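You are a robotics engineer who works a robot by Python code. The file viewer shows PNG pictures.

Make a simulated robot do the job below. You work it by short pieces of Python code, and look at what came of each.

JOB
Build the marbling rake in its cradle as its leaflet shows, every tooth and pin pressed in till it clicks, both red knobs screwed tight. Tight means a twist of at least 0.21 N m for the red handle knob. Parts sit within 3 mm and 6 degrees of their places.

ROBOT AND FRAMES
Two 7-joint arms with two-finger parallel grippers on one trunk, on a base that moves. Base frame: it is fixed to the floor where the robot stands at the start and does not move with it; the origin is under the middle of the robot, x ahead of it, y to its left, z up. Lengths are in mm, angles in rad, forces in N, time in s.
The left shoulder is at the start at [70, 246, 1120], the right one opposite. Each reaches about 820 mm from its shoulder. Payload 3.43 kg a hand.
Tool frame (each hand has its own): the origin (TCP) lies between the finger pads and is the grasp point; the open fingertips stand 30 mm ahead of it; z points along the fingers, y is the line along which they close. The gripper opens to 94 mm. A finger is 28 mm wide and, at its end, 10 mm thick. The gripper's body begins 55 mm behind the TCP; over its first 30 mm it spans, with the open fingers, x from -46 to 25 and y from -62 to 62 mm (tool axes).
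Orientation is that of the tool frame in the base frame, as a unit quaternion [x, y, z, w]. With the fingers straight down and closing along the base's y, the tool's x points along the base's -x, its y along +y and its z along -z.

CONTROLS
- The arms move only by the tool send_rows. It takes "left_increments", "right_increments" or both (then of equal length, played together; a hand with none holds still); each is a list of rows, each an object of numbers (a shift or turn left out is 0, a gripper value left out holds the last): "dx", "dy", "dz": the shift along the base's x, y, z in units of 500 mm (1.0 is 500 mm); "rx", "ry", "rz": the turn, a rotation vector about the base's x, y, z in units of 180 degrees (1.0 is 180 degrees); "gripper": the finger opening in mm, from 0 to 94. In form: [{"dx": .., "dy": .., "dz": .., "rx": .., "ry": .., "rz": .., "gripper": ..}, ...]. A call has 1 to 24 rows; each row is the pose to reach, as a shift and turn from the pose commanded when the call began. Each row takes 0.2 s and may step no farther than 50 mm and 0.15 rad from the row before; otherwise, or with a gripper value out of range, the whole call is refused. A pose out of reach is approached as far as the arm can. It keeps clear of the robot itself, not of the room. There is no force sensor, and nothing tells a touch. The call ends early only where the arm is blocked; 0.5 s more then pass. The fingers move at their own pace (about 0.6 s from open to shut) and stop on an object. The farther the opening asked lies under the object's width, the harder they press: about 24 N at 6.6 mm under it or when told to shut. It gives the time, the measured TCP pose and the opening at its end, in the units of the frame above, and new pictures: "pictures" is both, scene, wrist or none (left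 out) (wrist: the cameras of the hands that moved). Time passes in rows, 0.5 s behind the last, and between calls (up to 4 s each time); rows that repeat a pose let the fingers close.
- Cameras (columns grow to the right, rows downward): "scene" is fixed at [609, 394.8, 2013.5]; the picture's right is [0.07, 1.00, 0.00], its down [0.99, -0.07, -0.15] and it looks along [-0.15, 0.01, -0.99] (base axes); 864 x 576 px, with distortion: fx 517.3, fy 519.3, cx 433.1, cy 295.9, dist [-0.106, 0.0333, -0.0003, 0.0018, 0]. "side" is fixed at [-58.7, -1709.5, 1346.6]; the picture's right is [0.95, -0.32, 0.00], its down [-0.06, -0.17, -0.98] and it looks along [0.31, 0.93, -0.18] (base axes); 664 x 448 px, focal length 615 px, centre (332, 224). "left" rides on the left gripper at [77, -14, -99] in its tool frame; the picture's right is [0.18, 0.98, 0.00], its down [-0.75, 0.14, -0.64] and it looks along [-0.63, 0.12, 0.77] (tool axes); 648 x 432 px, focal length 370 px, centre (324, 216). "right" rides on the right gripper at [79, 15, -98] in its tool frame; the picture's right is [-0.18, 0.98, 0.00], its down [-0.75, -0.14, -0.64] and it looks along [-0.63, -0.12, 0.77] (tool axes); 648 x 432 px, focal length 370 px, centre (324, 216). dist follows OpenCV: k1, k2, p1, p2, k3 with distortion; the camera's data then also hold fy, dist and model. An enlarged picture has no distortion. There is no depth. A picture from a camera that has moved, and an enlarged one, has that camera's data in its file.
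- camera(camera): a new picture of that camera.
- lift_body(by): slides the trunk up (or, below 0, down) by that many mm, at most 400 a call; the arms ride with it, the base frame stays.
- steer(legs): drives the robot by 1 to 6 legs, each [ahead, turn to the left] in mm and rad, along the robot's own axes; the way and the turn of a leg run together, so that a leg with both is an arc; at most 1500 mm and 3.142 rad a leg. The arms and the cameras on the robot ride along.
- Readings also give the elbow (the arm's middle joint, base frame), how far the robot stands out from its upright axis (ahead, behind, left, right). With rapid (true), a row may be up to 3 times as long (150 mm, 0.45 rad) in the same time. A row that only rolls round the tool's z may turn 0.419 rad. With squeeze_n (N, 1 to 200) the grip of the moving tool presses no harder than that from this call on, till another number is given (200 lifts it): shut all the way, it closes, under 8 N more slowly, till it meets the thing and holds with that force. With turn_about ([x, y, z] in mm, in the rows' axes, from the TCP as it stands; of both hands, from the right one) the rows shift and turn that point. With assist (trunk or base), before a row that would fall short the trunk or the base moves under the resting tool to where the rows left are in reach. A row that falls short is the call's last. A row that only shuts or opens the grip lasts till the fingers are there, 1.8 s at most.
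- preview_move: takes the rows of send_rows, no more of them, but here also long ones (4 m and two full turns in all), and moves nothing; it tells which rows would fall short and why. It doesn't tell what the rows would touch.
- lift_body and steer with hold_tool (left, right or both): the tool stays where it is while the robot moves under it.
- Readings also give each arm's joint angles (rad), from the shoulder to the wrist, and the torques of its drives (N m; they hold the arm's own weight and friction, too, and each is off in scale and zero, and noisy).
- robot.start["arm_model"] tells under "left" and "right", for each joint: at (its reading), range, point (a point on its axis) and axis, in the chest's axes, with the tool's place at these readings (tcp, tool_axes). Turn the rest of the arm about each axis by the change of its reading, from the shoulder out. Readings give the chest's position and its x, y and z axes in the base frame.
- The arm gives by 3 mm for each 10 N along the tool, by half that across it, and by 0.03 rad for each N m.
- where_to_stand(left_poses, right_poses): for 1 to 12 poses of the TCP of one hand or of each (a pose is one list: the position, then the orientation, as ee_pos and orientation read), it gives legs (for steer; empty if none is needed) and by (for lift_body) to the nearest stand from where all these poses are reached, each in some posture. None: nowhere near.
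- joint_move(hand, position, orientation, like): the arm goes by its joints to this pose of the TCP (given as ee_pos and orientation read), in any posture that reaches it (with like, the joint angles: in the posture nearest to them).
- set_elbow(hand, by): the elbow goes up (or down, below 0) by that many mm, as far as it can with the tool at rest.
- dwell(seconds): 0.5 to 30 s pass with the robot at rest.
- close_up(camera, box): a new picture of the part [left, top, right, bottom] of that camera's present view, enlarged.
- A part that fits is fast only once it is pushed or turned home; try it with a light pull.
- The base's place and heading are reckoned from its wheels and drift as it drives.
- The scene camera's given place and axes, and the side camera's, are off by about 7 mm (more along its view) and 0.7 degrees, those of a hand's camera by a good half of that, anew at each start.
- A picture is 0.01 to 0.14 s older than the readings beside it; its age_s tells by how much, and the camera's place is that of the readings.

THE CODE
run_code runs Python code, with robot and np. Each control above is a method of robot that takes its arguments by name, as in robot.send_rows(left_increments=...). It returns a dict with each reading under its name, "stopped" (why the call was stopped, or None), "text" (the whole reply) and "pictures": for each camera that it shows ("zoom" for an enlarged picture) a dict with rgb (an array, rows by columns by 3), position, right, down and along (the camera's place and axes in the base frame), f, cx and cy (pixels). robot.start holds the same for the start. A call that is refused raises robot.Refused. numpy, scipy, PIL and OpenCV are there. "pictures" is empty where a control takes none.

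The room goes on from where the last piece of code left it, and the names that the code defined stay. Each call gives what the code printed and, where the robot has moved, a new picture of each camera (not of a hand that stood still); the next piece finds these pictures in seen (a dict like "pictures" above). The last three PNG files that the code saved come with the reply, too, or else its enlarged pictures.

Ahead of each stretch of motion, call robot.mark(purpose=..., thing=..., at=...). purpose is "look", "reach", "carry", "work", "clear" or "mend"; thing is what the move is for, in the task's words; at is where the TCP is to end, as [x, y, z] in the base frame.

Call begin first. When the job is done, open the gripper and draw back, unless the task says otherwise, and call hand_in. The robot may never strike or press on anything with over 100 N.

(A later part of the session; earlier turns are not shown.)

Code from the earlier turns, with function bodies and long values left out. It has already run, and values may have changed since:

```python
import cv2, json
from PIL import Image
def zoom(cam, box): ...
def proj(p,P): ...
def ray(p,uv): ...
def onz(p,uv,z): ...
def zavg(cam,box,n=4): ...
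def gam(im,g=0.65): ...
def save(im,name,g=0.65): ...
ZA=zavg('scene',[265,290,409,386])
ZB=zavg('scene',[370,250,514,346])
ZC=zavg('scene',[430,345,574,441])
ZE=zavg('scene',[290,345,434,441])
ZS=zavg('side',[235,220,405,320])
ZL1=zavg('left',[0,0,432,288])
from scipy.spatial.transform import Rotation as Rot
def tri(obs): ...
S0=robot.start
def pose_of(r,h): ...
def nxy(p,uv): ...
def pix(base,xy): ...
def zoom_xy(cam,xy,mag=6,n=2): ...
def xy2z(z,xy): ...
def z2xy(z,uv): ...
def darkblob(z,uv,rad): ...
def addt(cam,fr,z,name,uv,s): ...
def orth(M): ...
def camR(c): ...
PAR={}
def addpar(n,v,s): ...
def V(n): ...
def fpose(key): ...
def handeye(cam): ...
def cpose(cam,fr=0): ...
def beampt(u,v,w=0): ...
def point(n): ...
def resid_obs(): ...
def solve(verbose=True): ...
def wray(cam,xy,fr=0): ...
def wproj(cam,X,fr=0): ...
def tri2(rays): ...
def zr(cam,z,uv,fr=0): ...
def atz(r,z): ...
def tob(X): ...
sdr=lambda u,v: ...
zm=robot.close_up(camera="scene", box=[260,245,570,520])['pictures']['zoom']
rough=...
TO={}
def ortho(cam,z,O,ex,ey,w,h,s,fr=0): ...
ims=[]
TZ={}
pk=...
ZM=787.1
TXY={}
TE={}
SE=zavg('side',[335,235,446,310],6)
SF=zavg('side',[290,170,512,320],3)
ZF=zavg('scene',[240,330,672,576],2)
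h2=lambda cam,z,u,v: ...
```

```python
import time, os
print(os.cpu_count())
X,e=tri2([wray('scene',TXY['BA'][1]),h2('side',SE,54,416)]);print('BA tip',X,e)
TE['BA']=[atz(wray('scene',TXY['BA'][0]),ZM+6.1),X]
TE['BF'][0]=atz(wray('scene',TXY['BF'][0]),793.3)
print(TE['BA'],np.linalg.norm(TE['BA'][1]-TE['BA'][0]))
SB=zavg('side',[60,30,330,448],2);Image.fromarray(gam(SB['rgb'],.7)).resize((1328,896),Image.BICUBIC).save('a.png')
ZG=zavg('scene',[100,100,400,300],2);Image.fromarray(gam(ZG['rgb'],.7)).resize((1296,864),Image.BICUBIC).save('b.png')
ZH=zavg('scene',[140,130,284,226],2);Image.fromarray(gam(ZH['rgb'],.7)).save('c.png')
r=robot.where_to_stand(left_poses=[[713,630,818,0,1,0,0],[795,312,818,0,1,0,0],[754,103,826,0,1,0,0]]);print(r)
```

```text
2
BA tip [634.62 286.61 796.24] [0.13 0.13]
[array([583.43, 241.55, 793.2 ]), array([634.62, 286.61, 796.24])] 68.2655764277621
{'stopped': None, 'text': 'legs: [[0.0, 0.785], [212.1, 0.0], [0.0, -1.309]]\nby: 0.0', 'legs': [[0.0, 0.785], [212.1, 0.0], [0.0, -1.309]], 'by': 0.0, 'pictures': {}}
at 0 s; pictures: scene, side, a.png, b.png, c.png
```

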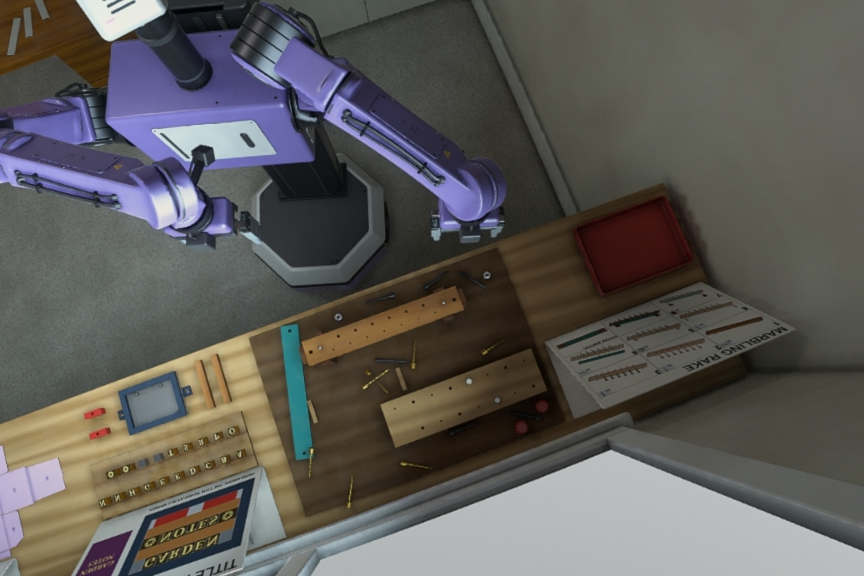

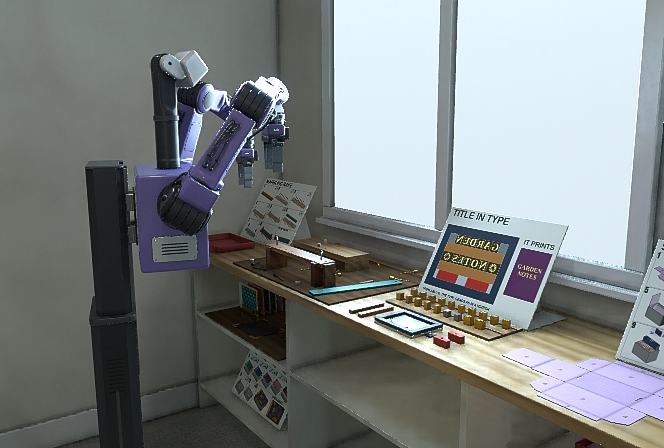

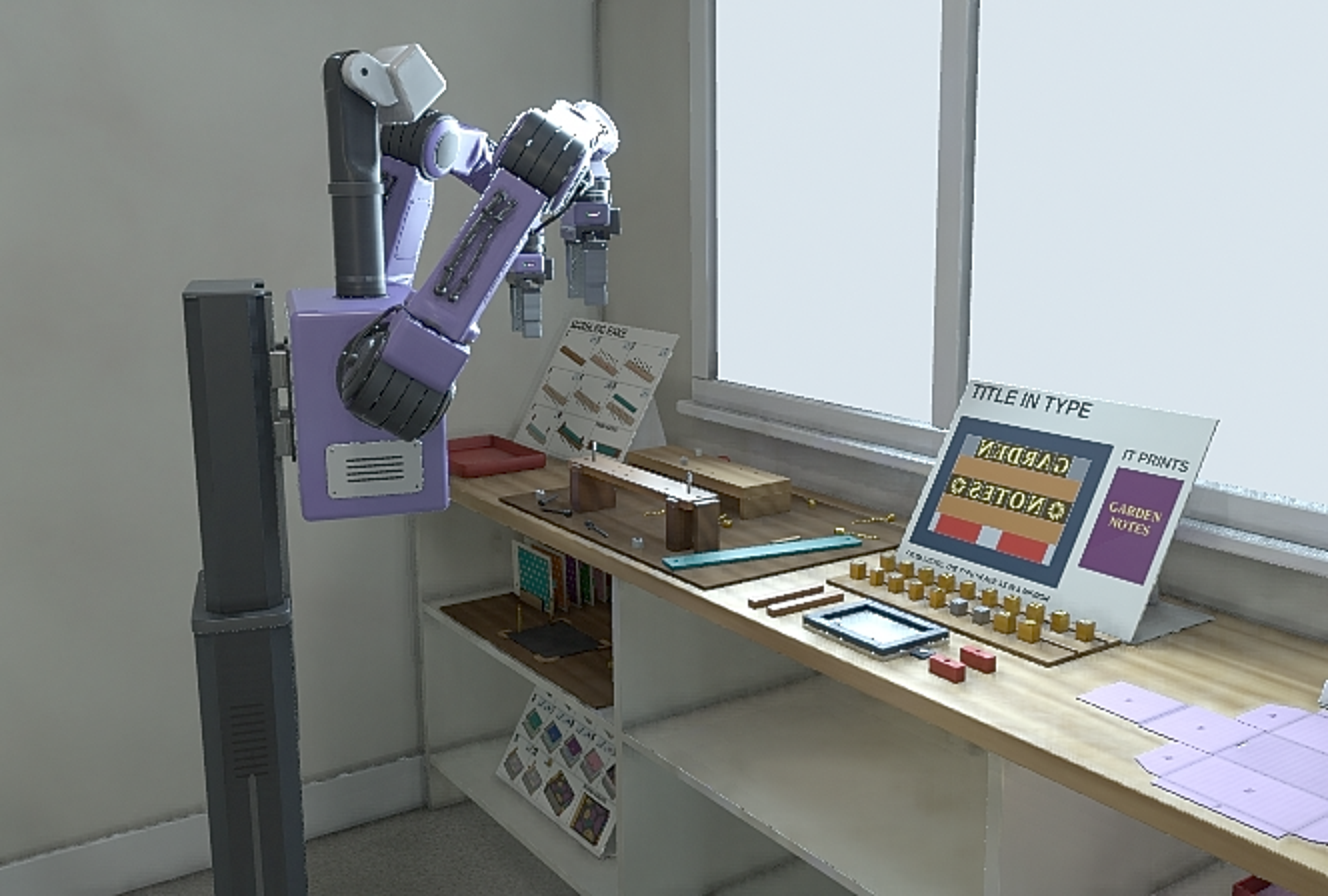

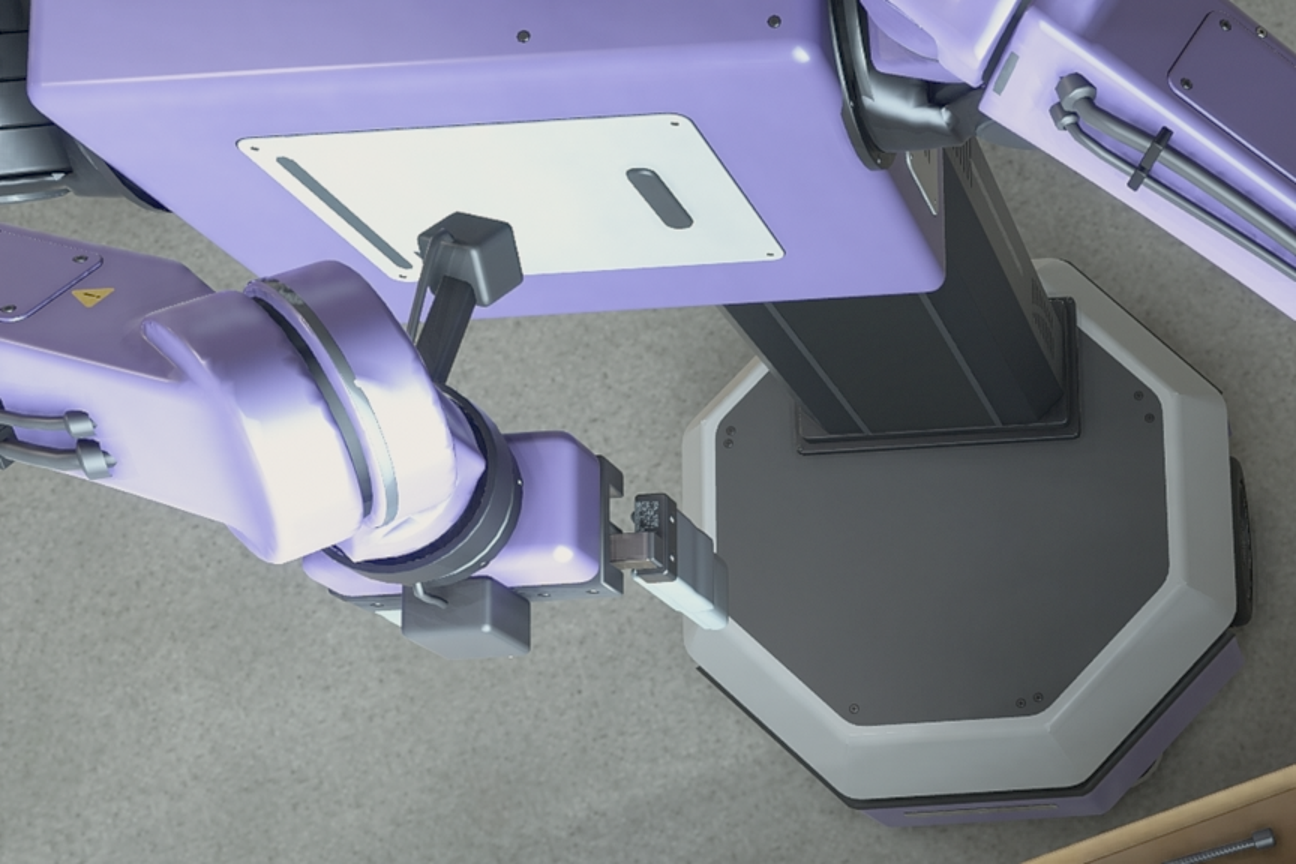

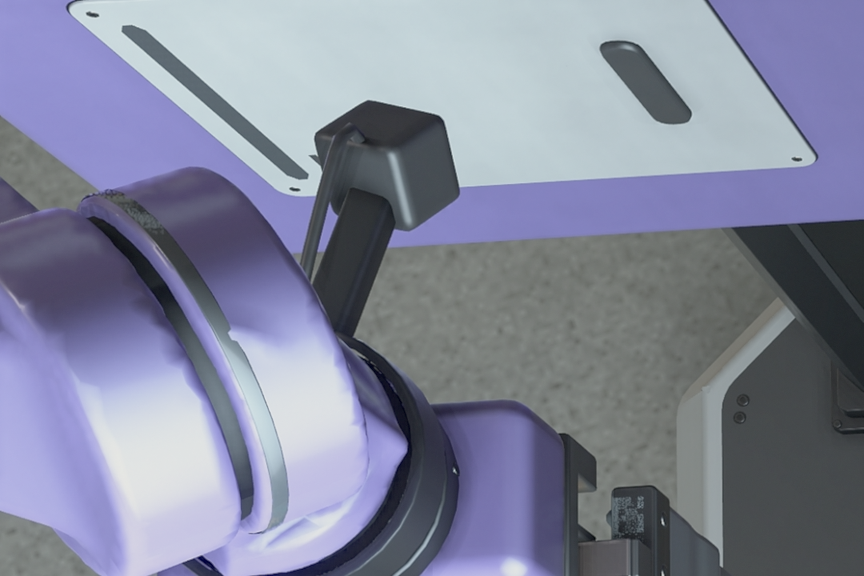

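```python
AM=S0['arm_model']
def rodr(a,t):
    K=np.array([[0,-a[2],a[1]],[a[2],0,-a[0]],[-a[1],a[0],0]]);return np.eye(3)+np.sin(t)*K+(1-np.cos(t))*K@K
ARM={h:dict(at=np.array(m['at']),rng=np.array(m['range']),pt=np.array(m['point']),ax=np.array([np.array(a)/np.linalg.norm(a) for a in m['axis']]),tcp=np.array(m['tcp']),R=orth(np.array(m['tool_axes']).T)) for h,m in AM.items()}
def fk(h,q):
    m=ARM[h];R=np.eye(3);t=np.zeros(3);P=[];A=[]
    for i in range(7):
        P.append(R@m['pt'][i]+t);A.append(R@m['ax'][i])
        Ri=rodr(m['ax'][i],q[i]-m['at'][i]);t=t+R@(m['pt'][i]-Ri@m['pt'][i]);R=R@Ri
    return R@m['tcp']+t,R@m['R'],np.array(P),np.array(A)
p,R,P,A=fk('left',np.zeros(7));print(p,R,P,A,sep='\n')
def ony(r,y): return r[0]+r[1]*(y-r[0][1])/r[1][1]
for n,uv in dict(botfront=(448,510),botrear=(305,520),toprear=(290,293),colrear=(185,290),colfront=(270,290),headfront=(447,78),mastrear=(325,60)).items():
    print(n,ony(h2('side',SB,*uv),-170 if n[:3] in('bot','top') else -40))
g=lambda u,v:zr('scene',ZG,(u/1.5,v/1.5))
print('chest',atz(g(945,285),900),atz(g(825,60),1215),atz(g(30,100),1215))
for z in (60,150,250): print(z,[atz(g(*uv),z)[:2] for uv in [(870,825),(1110,812),(1243,660),(850,800),(1100,790),(1232,615),(1250,540),(685,660)]])
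r=robot.preview_move(left_increments=[dict(dx=0.3,dy=-0.1,dz=-0.4)]);print(r)
r=robot.preview_move(left_increments=[dict(dx=0.3,dy=-0.1,dz=-0.4),dict(dx=1.3,dy=-0.1,dz=-0.4)]);print(r)
```

```text
[  70.06  246.2  -813.89]
[[-1. -0.  0.]
 [-0.  1.  0.]
 [-0.  0. -1.]]
[[  69.9   176.9     0.1 ]
 [  69.9   246.1     0.11]
 [  69.94  246.1   -86.75]
 [  40.27  246.15 -289.4 ]
 [  70.03  246.17 -396.48]
 [  70.06  246.21 -623.89]
 [  70.03  246.22 -678.89]]
[[ 0.   -1.   -0.  ]
 [ 1.    0.    0.  ]
 [-0.   -0.    1.  ]
 [-0.    1.    0.  ]
 [-0.   -0.    1.  ]
 [ 0.   -0.87  0.5 ]
 [-0.   -0.    1.  ]]
botfront [ 125.48 -170.    957.68]
botrear [ -36.34 -170.    959.89]
toprear [ -37.24 -170.   1219.48]
colrear [-152.63  -40.   1216.32]
colfront [ -58.03  -40.   1213.31]
headfront [ 161.74  -40.   1463.58]
mastrear [  20.18  -40.   1481.68]
chest [ 98.17 152.84 900.  ] [ 141.79  175.86 1215.  ] [ 138.33 -148.83 1215.  ]
60 [array([ 248.86, -117.49]), array([250.77, 109.46]), array([111.41, 242.19]), array([ 223.65, -135.9 ]), array([229.04, 100.83]), array([ 66.46, 233.81]), array([ -6.92, 254.72]), array([  77.43, -291.06])]
150 [array([265.35, -93.71]), array([267.16, 122.77]), array([134.23, 249.36]), array([ 241.3 , -111.28]), array([246.44, 114.53]), array([ 91.36, 241.37]), array([ 21.37, 261.32]), array([ 101.83, -259.28])]
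250 [array([283.66, -67.3 ]), array([285.38, 137.55]), array([159.6 , 257.34]), array([260.91, -83.92]), array([265.77, 129.75]), array([119.03, 249.78]), array([ 52.8 , 268.65]), array([ 128.93, -223.96])]
{'stopped': None, 'text': 'every row is in reach', 'every row is in reach': '', 'pictures': {}}
{'stopped': None, 'text': 'left hand would fall short: row 2 (row 2: the arm is stretched; short by 321.0 mm and 0.0 rad; no clear posture reaches the last pose from here; it does with the base 450.0 mm ahead and 0.0 to the left; with assist the robot looks for a place from which the rows are in reach)', 'left hand would fall short': 'row 2 (row 2: the arm is stretched; short by 321.0 mm and 0.0 rad; no clear posture reaches the last pose from here; it does with the base 450.0 mm ahead and 0.0 to the left; with assist the robot looks for a place from which the rows are in reach)', 'pictures': {}}
at 0 s; pictures: scene, side
```

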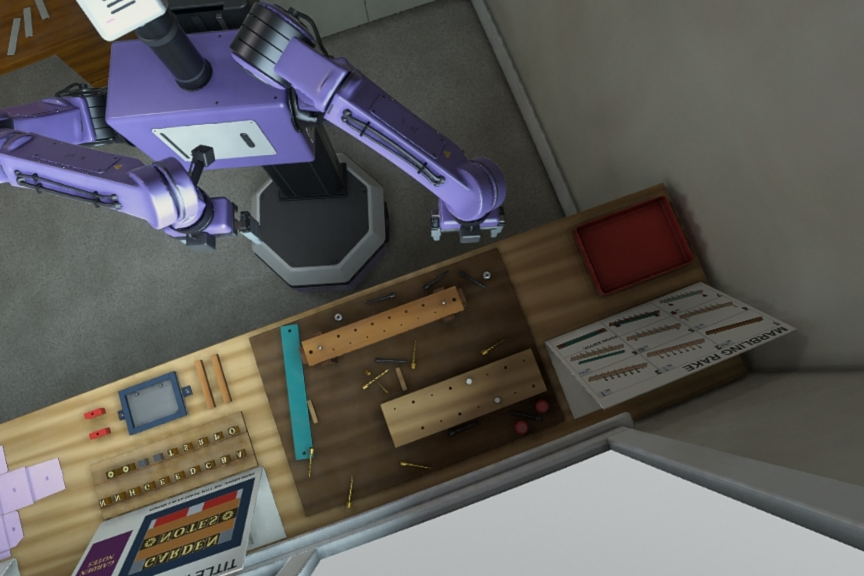

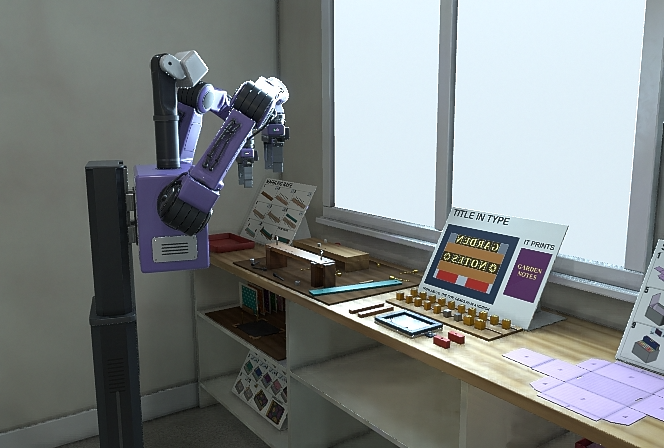

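```python
def tool_ortho(cam,z,x0,y0,y1,z0,z1,s=8):
    p,R=handeye(cam)
    jj,ii=np.meshgrid(np.arange(int((y1-y0)*s)),np.arange(int((z1-z0)*s)))
    X=np.stack([np.full(jj.shape,x0,float),y0+jj/s,z1-ii/s],-1);d=(X-p)@R
    im=cv2.remap(z['rgb'].astype(np.float32),(z['cx']+z['f']*d[...,0]/d[...,2]).astype(np.float32),(z['cy']+z['f']*d[...,1]/d[...,2]).astype(np.float32),cv2.INTER_CUBIC)
    im=gam(im,0.55)
    for y in range(int(np.ceil(y0/10))*10,int(y1)+1,10):
        im[::5,min(int((y-y0)*s),im.shape[1]-1)]=(255,0,0);cv2.putText(im,str(y),(int((y-y0)*s),12),0,.45,(255,255,0))
    for q in range(int(np.ceil(z0/10))*10,int(z1)+1,10):
        im[min(int((z1-q)*s),im.shape[0]-1),::5]=(255,0,0);cv2.putText(im,str(q),(0,int((z1-q)*s)),0,.45,(255,255,0))
    return im
zl=zavg('left',[0,0,648,432]);zr_=zavg('right',[0,0,648,432])
a=tool_ortho('left',zl,12,35,75,-70,36);b=tool_ortho('right',zr_,12,35,75,-70,36);c=tool_ortho('left',zl,24.5,25,65,-70,36);d=tool_ortho('right',zr_,12,-75,-35,-70,36)
Image.fromarray(np.hstack([a,b,d,c])).save('a.png')
ZK=zavg('scene',[480,375,588,447],4);save(ZK['rgb'],'b.png',.55)
ZK2=zavg('left',[310,240,418,312],4);save(ZK2['rgb'],'c.png',.55)
```

```text
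at 0 s; pictures: a.png, b.png, c.png
```

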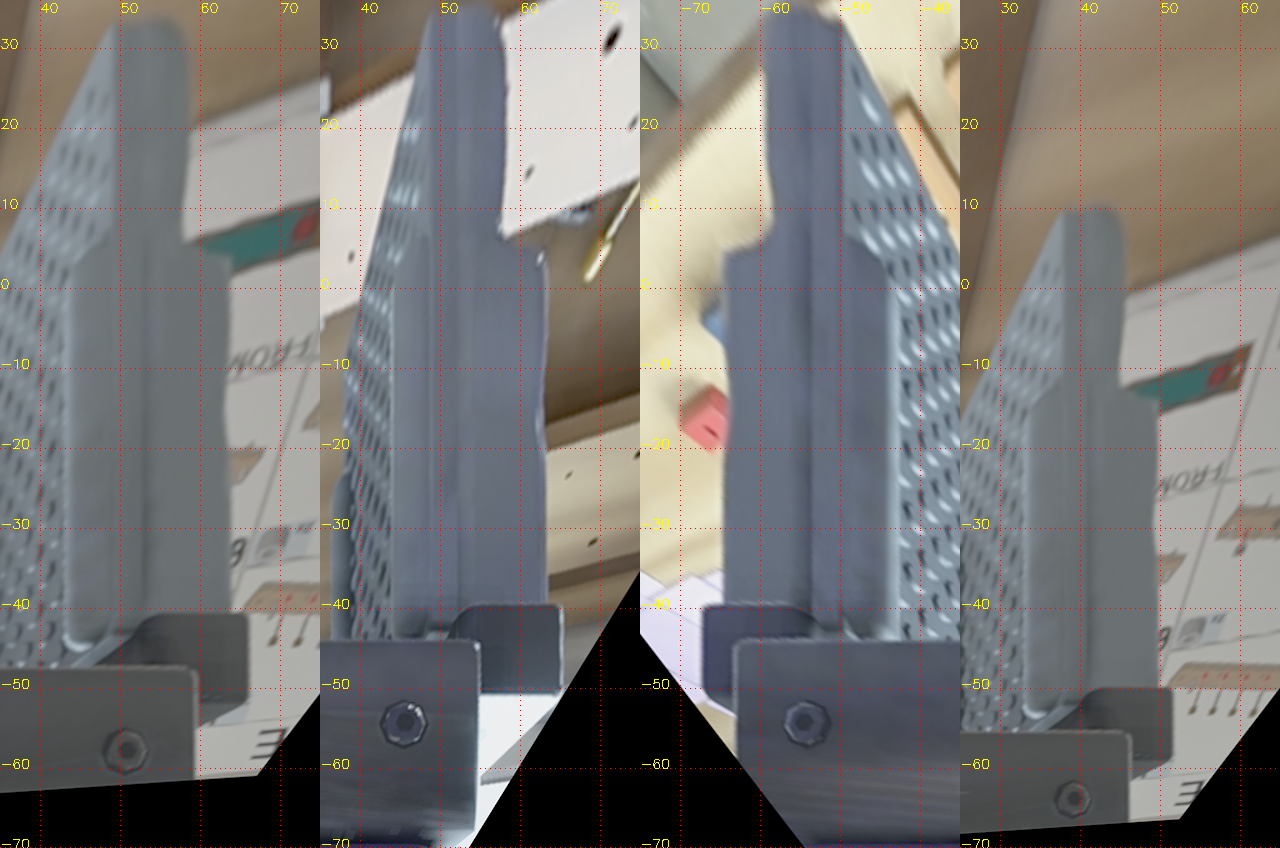

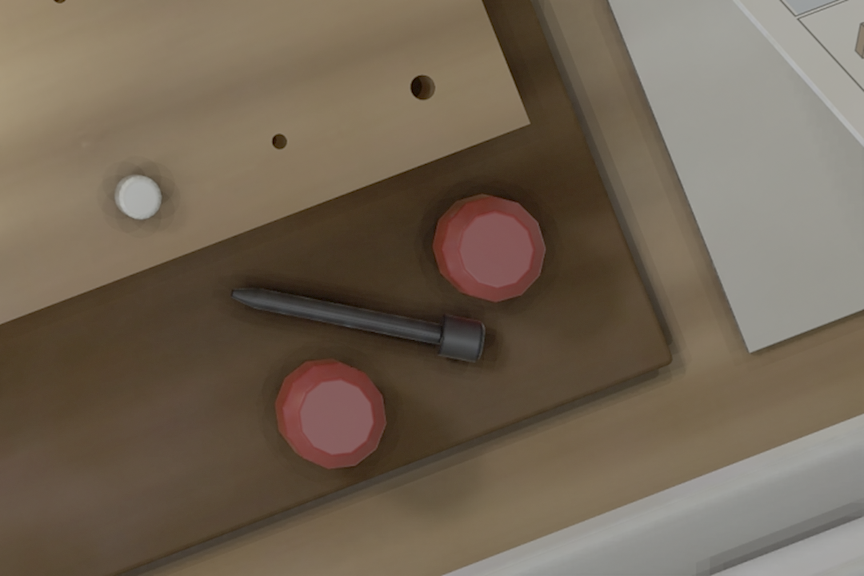

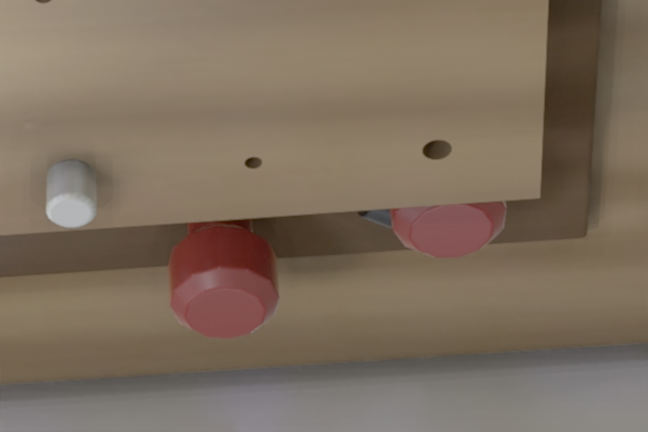

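```python
for n,rs in dict(k1=[zr('scene',ZK,(494,249)),zr('left',ZK2,(450,229))],k2=[zr('scene',ZK,(337,417)),zr('left',ZK2,(224,313)),h2('side',SE,25,99)],pinB=[zr('scene',ZK,(138,197)),zr('left',ZK2,(71,211))]).items():
    X,e=tri2(rs);print(n,X,tob(X)[:2],e)
KN=[atz(zr('scene',ZK,(494,249)),825),atz(zr('scene',ZK,(337,417)),825)]
print('knob dia',112/ZK['f']*1190,'top',74/ZK['f']*1185)
b_=V('beam');UU=np.array([np.cos(b_[3]),np.sin(b_[3]),0]);VV=np.array([UU[1],-UU[0],0]);B0=b_[:3].copy();ZT=B0[2];ZZ=np.array([0,0,1.])
def W(u,v,z): return np.array([B0[0],B0[1],0])+u*UU+v*VV+z*ZZ
def uvz(X):
    d=np.asarray(X,float)-np.array([B0[0],B0[1],0]);return np.stack([d@UU,d@VV,d[...,2]],-1)
def unit(a): a=np.asarray(a,float);return a/np.linalg.norm(a)
def sbox(Q,lo,hi):
    c=(np.array(lo)+np.array(hi))/2;h=(np.array(hi)-np.array(lo))/2;d=np.abs(Q-c)-h
    return np.linalg.norm(np.maximum(d,0),axis=-1)+np.minimum(d.max(-1),0)
def scyl(Q,a,b,r):
    a=np.array(a,float);b=np.array(b,float);L=np.linalg.norm(b-a);t=(b-a)/L;s=(Q-a)@t;rr=np.linalg.norm(Q-a-s[...,None]*t,axis=-1)
    d=np.stack([rr-r,np.abs(s-L/2)-L/2],-1);return np.linalg.norm(np.maximum(d,0),axis=-1)+np.minimum(d.max(-1),0)
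def obox(Q,a,b,hw,z0,z1):
    a=np.array(a[:2]);b=np.array(b[:2]);L=np.linalg.norm(b-a);t=(b-a)/L;n=np.array([-t[1],t[0]]);q=Q[...,:2]-a
    return sbox(np.stack([q@t,q@n,Q[...,2]],-1),[0,-hw,z0],[L,hw,z1])
ENV={}
def B(n,lo,hi): ENV[n]=lambda Q,lo=lo,hi=hi:sbox(Q,lo,hi)
def C(n,a,b,r): ENV[n]=lambda Q,a=a,b=b,r=r:scyl(Q,a,b,r)
B('table',[-1500,-109,0],[760,407,782]);B('mat',[-320,-95,780],[320,345,ZM]);B('beam',[-182,-28,857],[182,28,ZT])
for s in (-1,1):
    B('leg%d'%s,[min(s*133,s*157),-36,787],[max(s*133,s*157),36,868]);B('stop%d'%s,[min(s*183,s*194),-20,787],[max(s*183,s*194),20,868]);C('stud%d'%s,[s*143,0,871],[s*143,0,903.6],3)
B('rack',[-65,160,825],[295,260,843.2]);B('rackleg0',[-65,160,787],[-50,260,826]);B('rackleg1',[280,160,787],[295,260,826])
B('rest1',[-10,95,787],[0,149,797]);B('rest0',[-230,95,787],[-220,149,797])
B('sill',[-1500,357,868],[430,420,900]);B('frame',[-1500,370,900],[392,420,952]);B('glass',[-1500,385,900],[392,420,2500]);B('frameL',[335,370,900],[392,420,2500]);B('mull',[-330,375,900],[-270,420,2500]);B('wall',[-1500,407,0],[1000,500,2500])
def wedge(Q,u0,u1,v0,vt,v1):
    n=unit([0,-(1044-782),vt-v0]);d=np.maximum((Q-np.array([0,v0,782]))@n,sbox(Q,[u0,v0,782],[u1,v1,1044]));return d
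ENV['leaf']=lambda Q:wedge(Q,343,760,160,311,351);ENV['title']=lambda Q:wedge(Q,-750,-380,202,353,374)
T_=V('T');TH=[np.array([T_[0],T_[1],T_[4]]),np.array([T_[2],T_[3],T_[4]])];td=unit(TH[1]-TH[0])
ENV['teal']=lambda Q,a=uvz(TH[0]-13*td),b=uvz(TH[1]+13*td):obox(Q,a,b,21,787,795.1)
SP=[atz(zr('scene',ZA,(444,161)),799.1),atz(zr('scene',ZB,(701,149)),799.1)]
PIN=[atz(zr('scene',ZC,(233,214)),855),atz(zr('scene',ZC,(400,326)),855)]
for i in range(2):
    q=uvz(SP[i]);C('sp%d'%i,[q[0],q[1],787],q,8);q=uvz(PIN[i]);C('pin%d'%i,[q[0],q[1],843],q,6);q=uvz(KN[i]);C('knob%d'%i,[q[0],q[1],801],q,16.3);C('knobstem%d'%i,[q[0],q[1],787],q,9)
def set_tooth(k):
    H,Tp=uvz(TE[k][0]),uvz(TE[k][1]);t=unit(Tp-H);ENV[k]=lambda Q,H=H,t=t,r=(1.5 if k[0]=='B' else 3):np.minimum(scyl(Q,H-6*t,H+6*t,6),scyl(Q,H,H+68*t,r))
for k in TE: set_tooth(k)
HOLE={'b%d'%i:((i-3)*40,12) for i in range(7)};HOLE.update({'k%d'%i:((i-2.5)*40,-12) for i in range(6)});HOLE.update(P0=(-169,0),P1=(169,0))
def boxpts(lo,hi,st):
    ax=[np.linspace(l,h,max(2,int(np.ceil((h-l)/st))+1)) for l,h in zip(lo,hi)];G=np.stack(np.meshgrid(*ax,indexing='ij'),-1).reshape(-1,3)
    return G[((np.abs(G-lo)<1e-6)|(np.abs(G-hi)<1e-6)).any(1)]
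def ring(r,zs,n=24): return np.array([[r*np.cos(a),r*np.sin(a),z] for z in zs for a in np.arange(n)*2*np.pi/n])
sph=np.array([unit(v) for v in np.random.default_rng(0).normal(size=(120,3))])
BODY=np.vstack([boxpts([-25,-46,-100],[25,46,-55],5),boxpts([-46,-16,-95],[-25,16,-58],5),np.array([86,-15,-108])+23*sph,np.array([55,-8,-112])+14*sph,ring(42,[-105,-120,-135]),np.array([0,0,-185])+58*sph])
FING=np.vstack([boxpts([-14,0,3],[14,10,30],3),boxpts([-14,0,-55],[14,15,3],4)])
def handpts(w):
    a=FING+[0,w/2,0];return np.vstack([a,a*[1,-1,1]]),BODY
def clear(p,R,w,skip=(),extra=None,top=3):
    f,b=handpts(w);pts=np.vstack([f,b]+([extra] if extra is not None else []));Q=uvz(p+pts@R.T)
    out=sorted([(round(float(fn(Q).min()),1),n) for n,fn in ENV.items() if n not in skip]);return out[:top]
def grasp_pose(k,beta,roll,w=20,gap=1.2,back=3.0,camside=1):
    H,Tp=TE[k];t=unit(Tp-H);be=np.radians(beta)
    dn=unit(-ZZ+(ZZ@t)*t);dn=rodr(t,np.radians(roll))@dn
    z=np.cos(be)*t+np.sin(be)*dn;x=-np.sin(be)*t+np.cos(be)*dn
    R=np.array([x,np.cross(z,x),z]).T
    floor=795.1 if k=='BE' else ZM
    cor=np.array([[sx*14,sy*(w/2+8.5),30] for sx in(-1,1) for sy in(-1,1)])
    # front corner sits 'back' mm behind the head's underside, lowest corner 'gap' over the floor
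    c=R@np.array([-14,0,30.]);p=H+(6-back)*t-c
    low=(p+cor@R.T)[:,2].min();p=p+dn*(floor+gap-low)/dn[2]
    hh=R.T@(H-p)
    if camside<0: R=R@np.diag([-1,-1,1.]);hh=hh*[-1,-1,1]
    return p,R,hh
for k in TE:
    best=[]
    for beta in ([74,78,82] if k=='BE' else [82,86,90]):
      for roll in [-15,-12,-9,-6,-3,0,3,6,9,12,15]:
        p,R,hh=grasp_pose(k,beta,roll,19);c=clear(p,R,19,skip=(k,'mat','table')+(('teal',) if k=='BE' else ()),top=2)
        best.append((min(c[0][0],4)-0.15*abs(roll)-0.02*abs(beta-86),beta,roll,c,hh))
    best.sort(key=lambda b:-b[0]);print(k,best[0][1:],'|',[b[3] for b in best if b[2]==0][0])
```

```text
k1 [685.79 636.04 824.54] [275.51 291.51] [0.12 0.12]
k2 [729.54 586.24 824.98] [215.28 319.21] [0.44 0.36 0.55]
pinB [663.22 531.45 854.44] [181.72 240.  ] [0.24 0.24]
knob dia 33.147632311977716 top 21.80909271786709
BA (90, 9, [(5.6, 'stud-1'), (8.9, 'KD')], array([-11.  ,  -0.  ,  29.01])) | [(1.1, 'stud-1'), (1.6, 'beam')]
BB (86, 0, [(16.3, 'BA'), (31.7, 'rack')], array([-11.36,  -0.  ,  24.73])) | [(16.3, 'BA'), (31.7, 'rack')]
BC (86, 0, [(2.2, 'rest1'), (3.0, 'KD')], array([-11.36,  -0.  ,  24.73])) | [(2.2, 'rest1'), (3.0, 'KD')]
BD (90, -9, [(4.1, 'rack'), (43.6, 'leg1')], array([-11.  ,  -0.  ,  27.72])) | [(-0.2, 'rack'), (40.9, 'pin0')]
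BE (82, 0, [(35.2, 'rest0'), (74.1, 'title')], array([-11.79,   0.  ,  24.16])) | [(35.2, 'rest0'), (74.1, 'title')]
BF (90, -15, [(-32.6, 'wall'), (-24.7, 'frame')], array([-11.  ,  -0.  ,  29.87])) | [(-46.4, 'wall'), (-23.7, 'frame')]
BG (86, 0, [(6.0, 'sill'), (13.9, 'rack')], array([-11.36,   0.  ,  24.73])) | [(6.0, 'sill'), (13.9, 'rack')]
KA (86, 3, [(5.2, 'beam'), (50.8, 'KB')], array([-11.26,  -0.  ,  26.22])) | [(2.0, 'beam'), (47.5, 'leg1')]
KB (86, -3, [(4.4, 'beam'), (4.5, 'leg1')], array([-11.26,   0.  ,  26.22])) | [(2.0, 'beam'), (3.2, 'leg1')]
KC (86, 0, [(4.1, 'KB'), (4.1, 'beam')], array([-11.32,   0.  ,  25.29])) | [(4.1, 'KB'), (4.1, 'beam')]
KD (86, 0, [(1.3, 'BA'), (1.7, 'beam')], array([-11.32,   0.  ,  25.29])) | [(1.3, 'BA'), (1.7, 'beam')]
KE (86, 12, [(0.1, 'rack'), (6.1, 'glass')], array([-11.07,   0.  ,  28.96])) | [(-6.5, 'rack'), (31.9, 'sill')]
KF (86, -3, [(-13.8, 'sill'), (-12.9, 'frame')], array([-11.26,  -0.  ,  26.22])) | [(-14.9, 'sill'), (-14.2, 'leaf')]
at 0 s; pictures: none, as the robot has not moved
```

```python
SH=np.array([69.9,246.1,0.1]);LU=np.hypot(289.4,29.7);LF_=np.hypot(334.5,29.7);RNG=ARM['left']['rng']
Rx=lambda a:rodr([1,0,0],a);Ry=lambda a:rodr([0,1,0],a);Rz=lambda a:rodr([0,0,1],a)
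A6=unit([0,-np.sqrt(3)/2,.5]);R0=np.diag([-1.,1,-1])
wrap=lambda a:(a+np.pi)%(2*np.pi)-np.pi
def ik_all(p,R,phi):
    # p,R in chest frame; phi=0 elbow up, 90 deg elbow out to the left, 180 down
    Wc=p-190*R[:,2];d=Wc-SH;L=np.linalg.norm(d)
    if L>=LU+LF_-.01 or L<60: return []
    g=np.arccos((L*L-LU*LU-LF_*LF_)/(2*LU*LF_));q4=g+np.arctan2(29.7,289.4)+np.arctan2(29.7,334.5)
    n=d/L;a=(L*L+LU*LU-LF_*LF_)/(2*L);r=np.sqrt(max(LU*LU-a*a,0))
    e1=unit(ZZ-n*(n@ZZ));e2=np.cross(e1,n);E=a*n+r*(np.cos(phi)*e1+np.sin(phi)*e2)
    e0=np.array([-29.7,0,-289.4]);w0=e0+Ry(-q4)@np.array([29.7,0,-334.5])
    def fr(a,b):
        x=unit(a);y=unit(b-x*(x@b));return np.array([x,y,np.cross(x,y)]).T
    R3=fr(d,E)@fr(w0,e0).T
    q2=np.arcsin(np.clip(-R3[1,2],-1,1));q1=np.arctan2(-R3[0,2],R3[2,2]);q3=np.arctan2(R3[1,0],R3[1,1])
    out=[]
    for (a1,a2,a3) in [(q1,q2,q3),(wrap(q1+np.pi),wrap(np.pi-q2),wrap(q3+np.pi))]:
        if not RNG[1,0]<a2<RNG[1,1]: continue
        M=(R3@Ry(-q4)).T@R@R0.T;c=(M[2,2]-.25)/.75
        if c<-1: continue
        for s in(1,-1):
            q6=s*np.arccos(min(c,1));z6=rodr(A6,q6)[:,2];q5=wrap(np.arctan2(M[1,2],M[0,2])-np.arctan2(z6[1],z6[0]))
            N=(Rz(q5)@rodr(A6,q6)).T@M;q7=np.arctan2(N[1,0],N[0,0]);out.append(np.array([a1,a2,a3,q4,q5,q6,q7]))
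    return out
q=np.array(S0['left_joint angles']);p,R,P,A=fk('left',q)
print(fk('left',[0,0,0,1.,0,0,0])[0])
for ph in range(-40,41,10): print(ph,ik_all(p,R,np.radians(ph)))
print(q)
```

```text
[-384.97  246.15 -597.85]
-40 []
-30 [array([ 2.81, -0.33,  2.16,  1.96,  0.02,  1.55,  1.6 ]), array([ 2.81, -0.33,  2.16,  1.96, -2.21, -1.55, -0.64])]
-20 [array([ 2.94, -0.24,  2.27,  1.96, -0.1 ,  1.48,  1.75]), array([ 2.94, -0.24,  2.27,  1.96, -2.39, -1.48, -0.54])]
-10 [array([ 3.05, -0.13,  2.37,  1.96, -0.25,  1.44,  1.9 ]), array([ 3.05, -0.13,  2.37,  1.96, -2.56, -1.44, -0.41])]
0 [array([-3.13, -0.01,  2.46,  1.96, -0.41,  1.43,  2.05]), array([-3.13, -0.01,  2.46,  1.96, -2.73, -1.43, -0.28])]
10 [array([-3.03,  0.11,  2.53,  1.96, -0.58,  1.44,  2.18]), array([-3.03,  0.11,  2.53,  1.96, -2.89, -1.44, -0.13])]
20 [array([-2.95,  0.24,  2.59,  1.96, -0.75,  1.48,  2.3 ]), array([-2.95,  0.24,  2.59,  1.96, -3.04, -1.48,  0.02])]
30 [array([-2.86,  0.38,  2.65,  1.96, -0.93,  1.55,  2.4 ]), array([-2.86,  0.38,  2.65,  1.96,  3.12, -1.55,  0.17])]
40 [array([-2.79,  0.52,  2.69,  1.96, -1.11,  1.63,  2.48]), array([-2.79,  0.52,  2.69,  1.96,  3.01, -1.63,  0.32])]
[ 2.91 -0.22 -0.88  1.96  0.75 -1.45 -0.56]
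at 0 s; pictures: none, as the robot has not moved
```

```python
def ik_all(p,R,phi):
    Wc=p-190*R[:,2];d=Wc-SH;L=np.linalg.norm(d)
    if L>=LU+LF_-.01 or L<60: return []
    g=np.arccos((L*L-LU*LU-LF_*LF_)/(2*LU*LF_));q4=g+np.arctan2(29.7,289.4)+np.arctan2(29.7,334.5)
    n=d/L;a=(L*L+LU*LU-LF_*LF_)/(2*L);r=np.sqrt(max(LU*LU-a*a,0))
    e1=unit(ZZ-n*(n@ZZ));e2=np.cross(e1,n);E=a*n+r*(np.cos(phi)*e1+np.sin(phi)*e2)
    e0=np.array([-29.7,0,-289.4]);w0=e0+Ry(q4)@np.array([29.7,0,-334.5])
    def fr(a,b):
        x=unit(a);y=unit(b-x*(x@b));return np.array([x,y,np.cross(x,y)]).T
    R3=fr(d,E)@fr(w0,e0).T
    q2=np.arcsin(np.clip(-R3[1,2],-1,1));q1=np.arctan2(-R3[0,2],R3[2,2]);q3=np.arctan2(R3[1,0],R3[1,1])
    out=[]
    for (a1,a2,a3) in [(q1,q2,q3),(wrap(q1+np.pi),wrap(np.pi-q2),wrap(q3+np.pi))]:
        if not RNG[1,0]<a2<RNG[1,1]: continue
        M=(R3@Ry(q4)).T@R@R0.T;c=(M[2,2]-.25)/.75
        if c<-1: continue
        for s in(1,-1):
            q6=s*np.arccos(min(c,1));z6=rodr(A6,q6)[:,2];q5=wrap(np.arctan2(M[1,2],M[0,2])-np.arctan2(z6[1],z6[0]))
            N=(Rz(q5)@rodr(A6,q6)).T@M;q7=np.arctan2(N[1,0],N[0,0]);out.append(np.array([a1,a2,a3,q4,q5,q6,q7]))
    return out
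print(ik_all(p,R,np.radians(-20)))
def ins_pose(hole,hh,tt,psi=0,h=0):
    # hh: head centre, tt: tooth axis, both in tool axes; h: head underside above the bar
    az=np.radians(psi);f=np.cos(az)*VV+np.sin(az)*UU
    a=unit(tt);b=unit(np.array([0,0,1.])-a*a[2]);R=np.array([-ZZ,f,np.cross(-ZZ,f)]).T@np.array([a,b,np.cross(a,b)])
    return W(*HOLE[hole],ZT+6+h)-R@hh,R
def stand(su,sv,th,cz):
    hd=np.arctan2(VV[1],VV[0])-np.radians(th);Rb=Rz(hd);c=W(su,sv,cz)-Rb@SH;return c,Rb
def marg(q): return np.minimum(q-RNG[:,0],RNG[:,1]-q).min()
def selfclear(q):
    p,R,P,A=fk('left',q);E=P[3];Wc=P[5]
    pts=np.vstack([SH+(E-SH)*s for s in(.6,.8,1)]+[E+(Wc-E)*s for s in np.linspace(0,1,7)]+[Wc+R[:,2]*s for s in(50,100)])
    d=min(sbox(pts,[-37,-165,-162],[135,165,98]).min(),scyl(pts,[55,0,98],[55,0,300],35).min(),sbox(pts,[20,-60,280],[162,60,375]).min(),sbox(pts,[-153,-90,-1200],[-58,90,200]).min())
    return d-50
def scan(p,R,st,br=-1):
    c,Rb=st;pc=Rb.T@(p-c);Rc=Rb.T@R;s='';qs={}
    for ph in range(-60,241,15):
        ok=[q for q in ik_all(pc,Rc,np.radians(ph)) if np.sign(q[5])==br]
        ch='.'
        for q in ok:
            m=np.minimum(q-RNG[:,0],RNG[:,1]-q)
            if m.min()>0.05 and selfclear(q)>0: ch='#';qs[ph]=q;break
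            ch=str(m.argmin()+1) if m.min()<=0.05 else 'c'
        s+=ch
    return s,qs
st=stand(95,-243,30,1240);print(st[0],uvz(st[0]))
print(' '*14,''.join('|' if ph%90==0 else ' ' for ph in range(-60,241,15)))
for cs in(-1,1):
  for hole in ['b0','b2','b4','b6']:
    for h in (0,70):
        be=np.radians(85);p,R=ins_pose(hole,np.array([-11.*cs,0,25]),np.array([-np.sin(be)*cs,0,np.cos(be)]),0,h)
        s,qs=scan(p,R,st);s2,_=scan(p,R,st,1);print('%3d %s %3d    '%(cs,hole,h),s,s2,qs.get(90))
  for k in TE:
    p,R,hh=grasp_pose(k,85,0,camside=cs);s_=st if uvz(p)[1]<190 else stand(95,-243,30,1100)
    s,qs=scan(p,R,s_);s2,_=scan(p,R,s_,1);print('%3d %s        '%(cs,k),s,s2,qs.get(60))
```

```text
[array([ 2.92, -0.21, -0.88,  1.96,  3.05,  1.44,  1.75]), array([ 2.92, -0.21, -0.88,  1.96,  0.74, -1.44, -0.56])]
[ 100.13   87.12 1239.9 ] [ -83.18 -426.59 1239.9 ]
                   |     |     |    
 -1 b0   0     ......26.....1###333. ......26.....####333. None
 -1 b0  70     ......#......1####33. ......#......#####33. None
 -1 b2   0     ......#.....11##3333. ......#.....####3333. None
 -1 b2  70     ......6......1##3333. ......6......###3333. None
 -1 b4   0     ....2......1###33333. ....2......####33333. None
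 -1 b4  70     ....2......11##2333.. ....2......####2333.. None
 -1 b6   0     .....11###3333....... .....#####3333....... None
 -1 b6  70     .....37###3333....... .....3####3333....... None
 -1 BA         ...7#########13333... ...##########13333... [ 1.67  0.79  0.73  1.9  -1.65 -1.05 -0.65]
 -1 BB         ..2##########133333.. ..2#5#711####133333.. [ 1.61  0.76  0.82  1.65 -1.33 -1.    0.39]
 -1 BC         .##########11133332.. .###5######11133332.. [ 1.71  1.14  0.69  1.82 -1.46 -0.97  1.04]
 -1 BD         #############233##555 ####3########233##### [ 2.48  1.52 -0.07  1.73 -1.39 -0.99 -0.35]
 -1 BE         ..2###########33333.. ..55##########33333.. [ 1.67  0.27  1.01  0.88 -0.58 -1.61 -2.12]
 -1 BF         ..................... ..................... None
 -1 BG         #############3333335# ##555########333333## [ 1.73  0.68  0.94  1.02 -0.76 -1.42 -0.95]
 -1 KA         ..#55#####7773333.... ..###########3333.... [ 1.99  1.31  0.15  2.37 -2.12 -0.95 -2.72]
 -1 KB         .7#55#######23333.... .#######7###23333.... [ 0.14  1.68  2.01  2.35 -2.04 -1.02  0.5 ]
 -1 KC         ###35######33##2..... ####7######33##2..... [ 1.36  2.11  0.79  2.32 -2.06 -0.98 -1.21]
 -1 KD         ...##########13333... ...##########13333... [ 1.69  0.9   0.7   1.92 -1.55 -1.   -0.08]
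 -1 KE         ############111333#5# ###55#######111333### [ 1.93  1.    0.75  1.31 -0.86 -1.37 -0.48]
 -1 KF         ############11111#55# 7715########111111### [ 1.7   1.17  0.91  0.73 -0.65 -1.52  1.46]
  1 b0   0     ......26.....1###333. ......26.....####333. None
  1 b0  70     ......#......1####33. ......#......#####33. None
  1 b2   0     ......#.....#1##3333. ......#.....####3333. None
  1 b2  70     ......6......1##3333. ......6......###3333. None
  1 b4   0     ....2......1###33333. ....2......####33333. None
  1 b4  70     ....2......11##2333.. ....2......####2333.. None
  1 b6   0     .....11###3333....... .....#####3333....... None
  1 b6  70     .....35###3333....... .....3####3333....... None
  1 BA         ...##########13333... ...7#########13333... [ 1.67  0.79  0.73  1.9  -1.65 -1.05  2.49]
  1 BB         ..2##77######133333.. ..2#5########133333.. [ 1.61  0.76  0.82  1.65 -1.33 -1.   -2.75]
  1 BC         .##########11133337.. .###5######11133332.. [ 1.71  1.14  0.69  1.82 -1.46 -0.97 -2.1 ]
  1 BD         #############233##555 ####3########233##### [ 2.48  1.52 -0.07  1.73 -1.39 -0.99  2.79]
  1 BE         ..2###########33333.. ..55#7777777##33333.. [ 1.67  0.27  1.01  0.88 -0.58 -1.61  1.02]
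  1 BF         ..................... ..................... None
  1 BG         #############3333335# ##555########333333## [ 1.73  0.68  0.94  1.02 -0.76 -1.42  2.19]
  1 KA         ..#55########3333.... ..######3####3333.... [ 1.99  1.31  0.15  2.37 -2.12 -0.95  0.42]
  1 KB         .##55######773333.... .###########23333.... [ 0.14  1.68  2.01  2.35 -2.04 -1.02 -2.64]
  1 KC         ###35######33##2..... ###########33772..... [ 1.36  2.11  0.79  2.32 -2.06 -0.98  1.94]
  1 KD         ...###731111113333... ...##########13333... None
  1 KE         ############111333#5# ###55#######111333### [ 1.93  1.    0.75  1.31 -0.86 -1.37  2.67]
  1 KF         ############11111#55# ##15########11111#### [ 1.7   1.17  0.91  0.73 -0.65 -1.52 -1.69]
at 0 s; pictures: none, as the robot has not moved
```

```python
def row(p0,R0_,p,R,g=None):
    d=(p-p0)/500;r=Rot.from_matrix(R@R0_.T).as_rotvec()/np.pi
    o=dict(dx=d[0],dy=d[1],dz=d[2],rx=r[0],ry=r[1],rz=r[2]);o={k:float(v) for k,v in o.items()}
    if g is not None:o['gripper']=float(g)
    return o
c00=np.array(S0['chest position']);pL0,RL0=pose_of(S0,'left')
def emu(st,poses):
    c,Rb=st;rows=[row(pL0,RL0,c00+Rb.T@(p-c),Rb.T@R) for p,R in poses]
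    try: return robot.preview_move(left_increments=rows)['text']
    except robot.Refused as e: return 'REF '+str(e)
def tt_of(k,R): return R.T@unit(TE[k][1]-TE[k][0])
def cycle(k,hole,cs,psi):
    p,R,hh=grasp_pose(k,85,0,camside=cs);tt=tt_of(k,R)
    a=ins_pose(hole,hh,tt,psi,70);b=ins_pose(hole,hh,tt,psi,0)
    return [(p+ZZ*120,R),(p,R),(p+ZZ*130,R),a,b,(b[0]-b[1][:,2]*30+ZZ*60,b[1])]
t0=time.time()
for s in [(95,-243,30,1250),(220,-190,55,1200),(160,-215,42,1250),(78,-410,16.6,1200)]:
    st=stand(*s);print(s,uvz(st[0]))
    for k,hole in [('BA','b0'),('BC','b3'),('BD','b6')]:
        for cs in(-1,1):
            for psi in (0,25):
                print('  ',k,hole,cs,psi,emu(st,cycle(k,hole,cs,psi))[:150])
print(time.time()-t0)
```

```text
(95, -243, 30, 1250) [ -83.18 -426.59 1249.9 ]
   BA b0 -1 0 left hand would fall short: row 4 (row 4: joint 4 at its end (1 is at the shoulder); short by 43.0 mm and 1.361 rad; another posture of the arm reache
   BA b0 -1 25 left hand would fall short: row 6 (row 6: the arm would meet the other arm; short by 23.0 mm and 0.0 rad; another posture of the arm reaches the last 
   BA b0 1 0 left hand would fall short: row 2, 6 (row 2: the arm would meet the other arm; short by 105.0 mm and 0.0 rad; another posture of the arm reaches the l
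   BA b0 1 25 left hand would fall short: row 2, 6 (row 2: the arm would meet the other arm; short by 105.0 mm and 0.0 rad; another posture of the arm reaches the l
   BC b3 -1 0 left hand would fall short: row 4, 5, 6 (row 4: joint 4 at its end (1 is at the shoulder); short by 80.0 mm and 0.925 rad; another posture of the arm 
   BC b3 -1 25 every row is in reach
   BC b3 1 0 left hand would fall short: row 4, 5, 6 (row 4: joint 4 at its end (1 is at the shoulder); short by 76.0 mm and 1.257 rad; another posture of the arm 
   BC b3 1 25 left hand would fall short: row 4, 5, 6 (row 4: the arm would meet the robot's body; short by 81.0 mm and 1.396 rad; another posture of the arm reache
   BD b6 -1 0 left hand would fall short: row 4 (row 4: joint 1 at its end (1 is at the shoulder); short by 121.0 mm and 1.466 rad; another posture of the arm reach
   BD b6 -1 25 left hand would fall short: row 4, 5, 6 (row 4: joint 4 at its end (1 is at the shoulder); short by 91.0 mm and 1.222 rad; another posture of the arm 
   BD b6 1 0 left hand would fall short: row 4, 6 (row 4: the arm would meet the other arm; short by 121.0 mm and 3.526 rad; another posture of the arm reaches the
   BD b6 1 25 every row is in reach
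(220, -190, 55, 1200) [ 136.1  -431.69 1199.9 ]
   BA b0 -1 0 left hand would fall short: row 6 (row 6: the arm would meet the other arm; short by 32.0 mm and 0.0 rad; another posture of the arm reaches the last 
   BA b0 -1 25 left hand would fall short: row 4, 6 (row 4: the arm would meet the other arm; short by 38.0 mm and 1.292 rad; the last pose is in reach with the trun
   BA b0 1 0 left hand would fall short: row 6 (row 6: the arm would meet the other arm; short by 33.0 mm and 0.0 rad; another posture of the arm reaches the last 
   BA b0 1 25 left hand would fall short: row 6 (row 6: the arm would meet the other arm; short by 20.0 mm and 0.0 rad; the last pose is in reach with the trunk mov
   BC b3 -1 0 left hand would fall short: row 4, 5 (row 4: joint 4 at its end (1 is at the shoulder); short by 77.0 mm and 0.942 rad; another posture of the arm rea
   BC b3 -1 25 left hand would fall short: row 4, 5, 6 (row 4: the arm would meet the robot's body; short by 99.0 mm and 1.309 rad; another posture of the arm reache
   BC b3 1 0 left hand would fall short: row 4, 5, 6 (row 4: the arm would meet the robot's body; short by 86.0 mm and 1.309 rad; another posture of the arm reache
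   BC b3 1 25 left hand would fall short: row 4 (row 4: the arm would meet the robot's body; short by 90.0 mm and 1.414 rad; another posture of the arm reaches the 
   BD b6 -1 0 left hand would fall short: row 4, 5, 6 (row 4: joint 1, 4 at its end (1 is at the shoulder); short by 132.0 mm and 1.571 rad; another posture of the 
   BD b6 -1 25 left hand would fall short: row 4, 5, 6 (row 4: joint 1, 4 at its end (1 is at the shoulder); short by 133.0 mm and 1.763 rad; another posture of the 
   BD b6 1 0 left hand would fall short: row 4 (row 4: joint 4 at its end (1 is at the shoulder); short by 5.0 mm and 0.14 rad; another posture of the arm reaches 
   BD b6 1 25 every row is in reach
(160, -215, 42, 1250) [  23.88 -431.62 1249.9 ]
   BA b0 -1 0 left hand would fall short: row 6 (row 6: the arm would meet the other arm; short by 22.0 mm and 0.0 rad; another posture of the arm reaches the last 
   BA b0 -1 25 left hand would fall short: row 4, 6 (row 4: the arm would meet the other arm; short by 18.0 mm and 0.628 rad; another posture of the arm reaches the 
   BA b0 1 0 left hand would fall short: row 1, 6 (row 1: the arm would meet the other arm; short by 7.0 mm and 0.017 rad; another posture of the arm reaches the l
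   BA b0 1 25 left hand would fall short: row 1, 6 (row 1: the arm would meet the other arm; short by 7.0 mm and 0.017 rad; another posture of the arm reaches the l
   BC b3 -1 0 left hand would fall short: row 4, 5 (row 4: joint 4 at its end (1 is at the shoulder); short by 77.0 mm and 0.908 rad; another posture of the arm rea
   BC b3 -1 25 left hand would fall short: row 4 (row 4: the arm would meet the other arm; short by 28.0 mm and 0.367 rad; another posture of the arm reaches the las
   BC b3 1 0 left hand would fall short: row 4, 5, 6 (row 4: the arm would meet the robot's body; short by 78.0 mm and 1.239 rad; another posture of the arm reache
   BC b3 1 25 left hand would fall short: row 4, 5, 6 (row 4: the arm would meet the robot's body; short by 90.0 mm and 1.484 rad; another posture of the arm reache
   BD b6 -1 0 left hand would fall short: row 4, 5, 6 (row 4: joint 1, 4 at its end (1 is at the shoulder); short by 105.0 mm and 1.239 rad; another posture of the 
   BD b6 -1 25 left hand would fall short: row 4, 5, 6 (row 4: joint 1, 4 at its end (1 is at the shoulder); short by 113.0 mm and 1.501 rad; another posture of the 
   BD b6 1 0 left hand would fall short: row 4 (row 4: the arm would meet the other arm; short by 114.0 mm and 3.351 rad; another posture of the arm reaches the la
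   BD b6 1 25 every row is in reach
(78, -410, 16.6, 1200) [-137.87 -547.29 1199.9 ]
   BA b0 -1 0 every row is in reach
   BA b0 -1 25 left hand would fall short: row 6 (row 6: the arm would meet the other arm; short by 10.0 mm and 0.0 rad; another posture of the arm reaches the last 
   BA b0 1 0 every row is in reach
   BA b0 1 25 every row is in reach
   BC b3 -1 0 every row is in reach
   BC b3 -1 25 left hand would fall short: row 4 (row 4: the arm would meet the other arm; short by 7.0 mm and 0.087 rad; another posture of the arm reaches the last
   BC b3 1 0 every row is in reach
   BC b3 1 25 every row is in reach
   BD b6 -1 0 every row is in reach
   BD b6 -1 25 every row is in reach
   BD b6 1 0 every row is in reach
   BD b6 1 25 left hand would fall short: row 4 (row 4: the arm would meet the other arm; short by 101.0 mm and 2.688 rad; another posture of the arm reaches the la
26.302905082702637
at 0 s; pictures: scene, side
```

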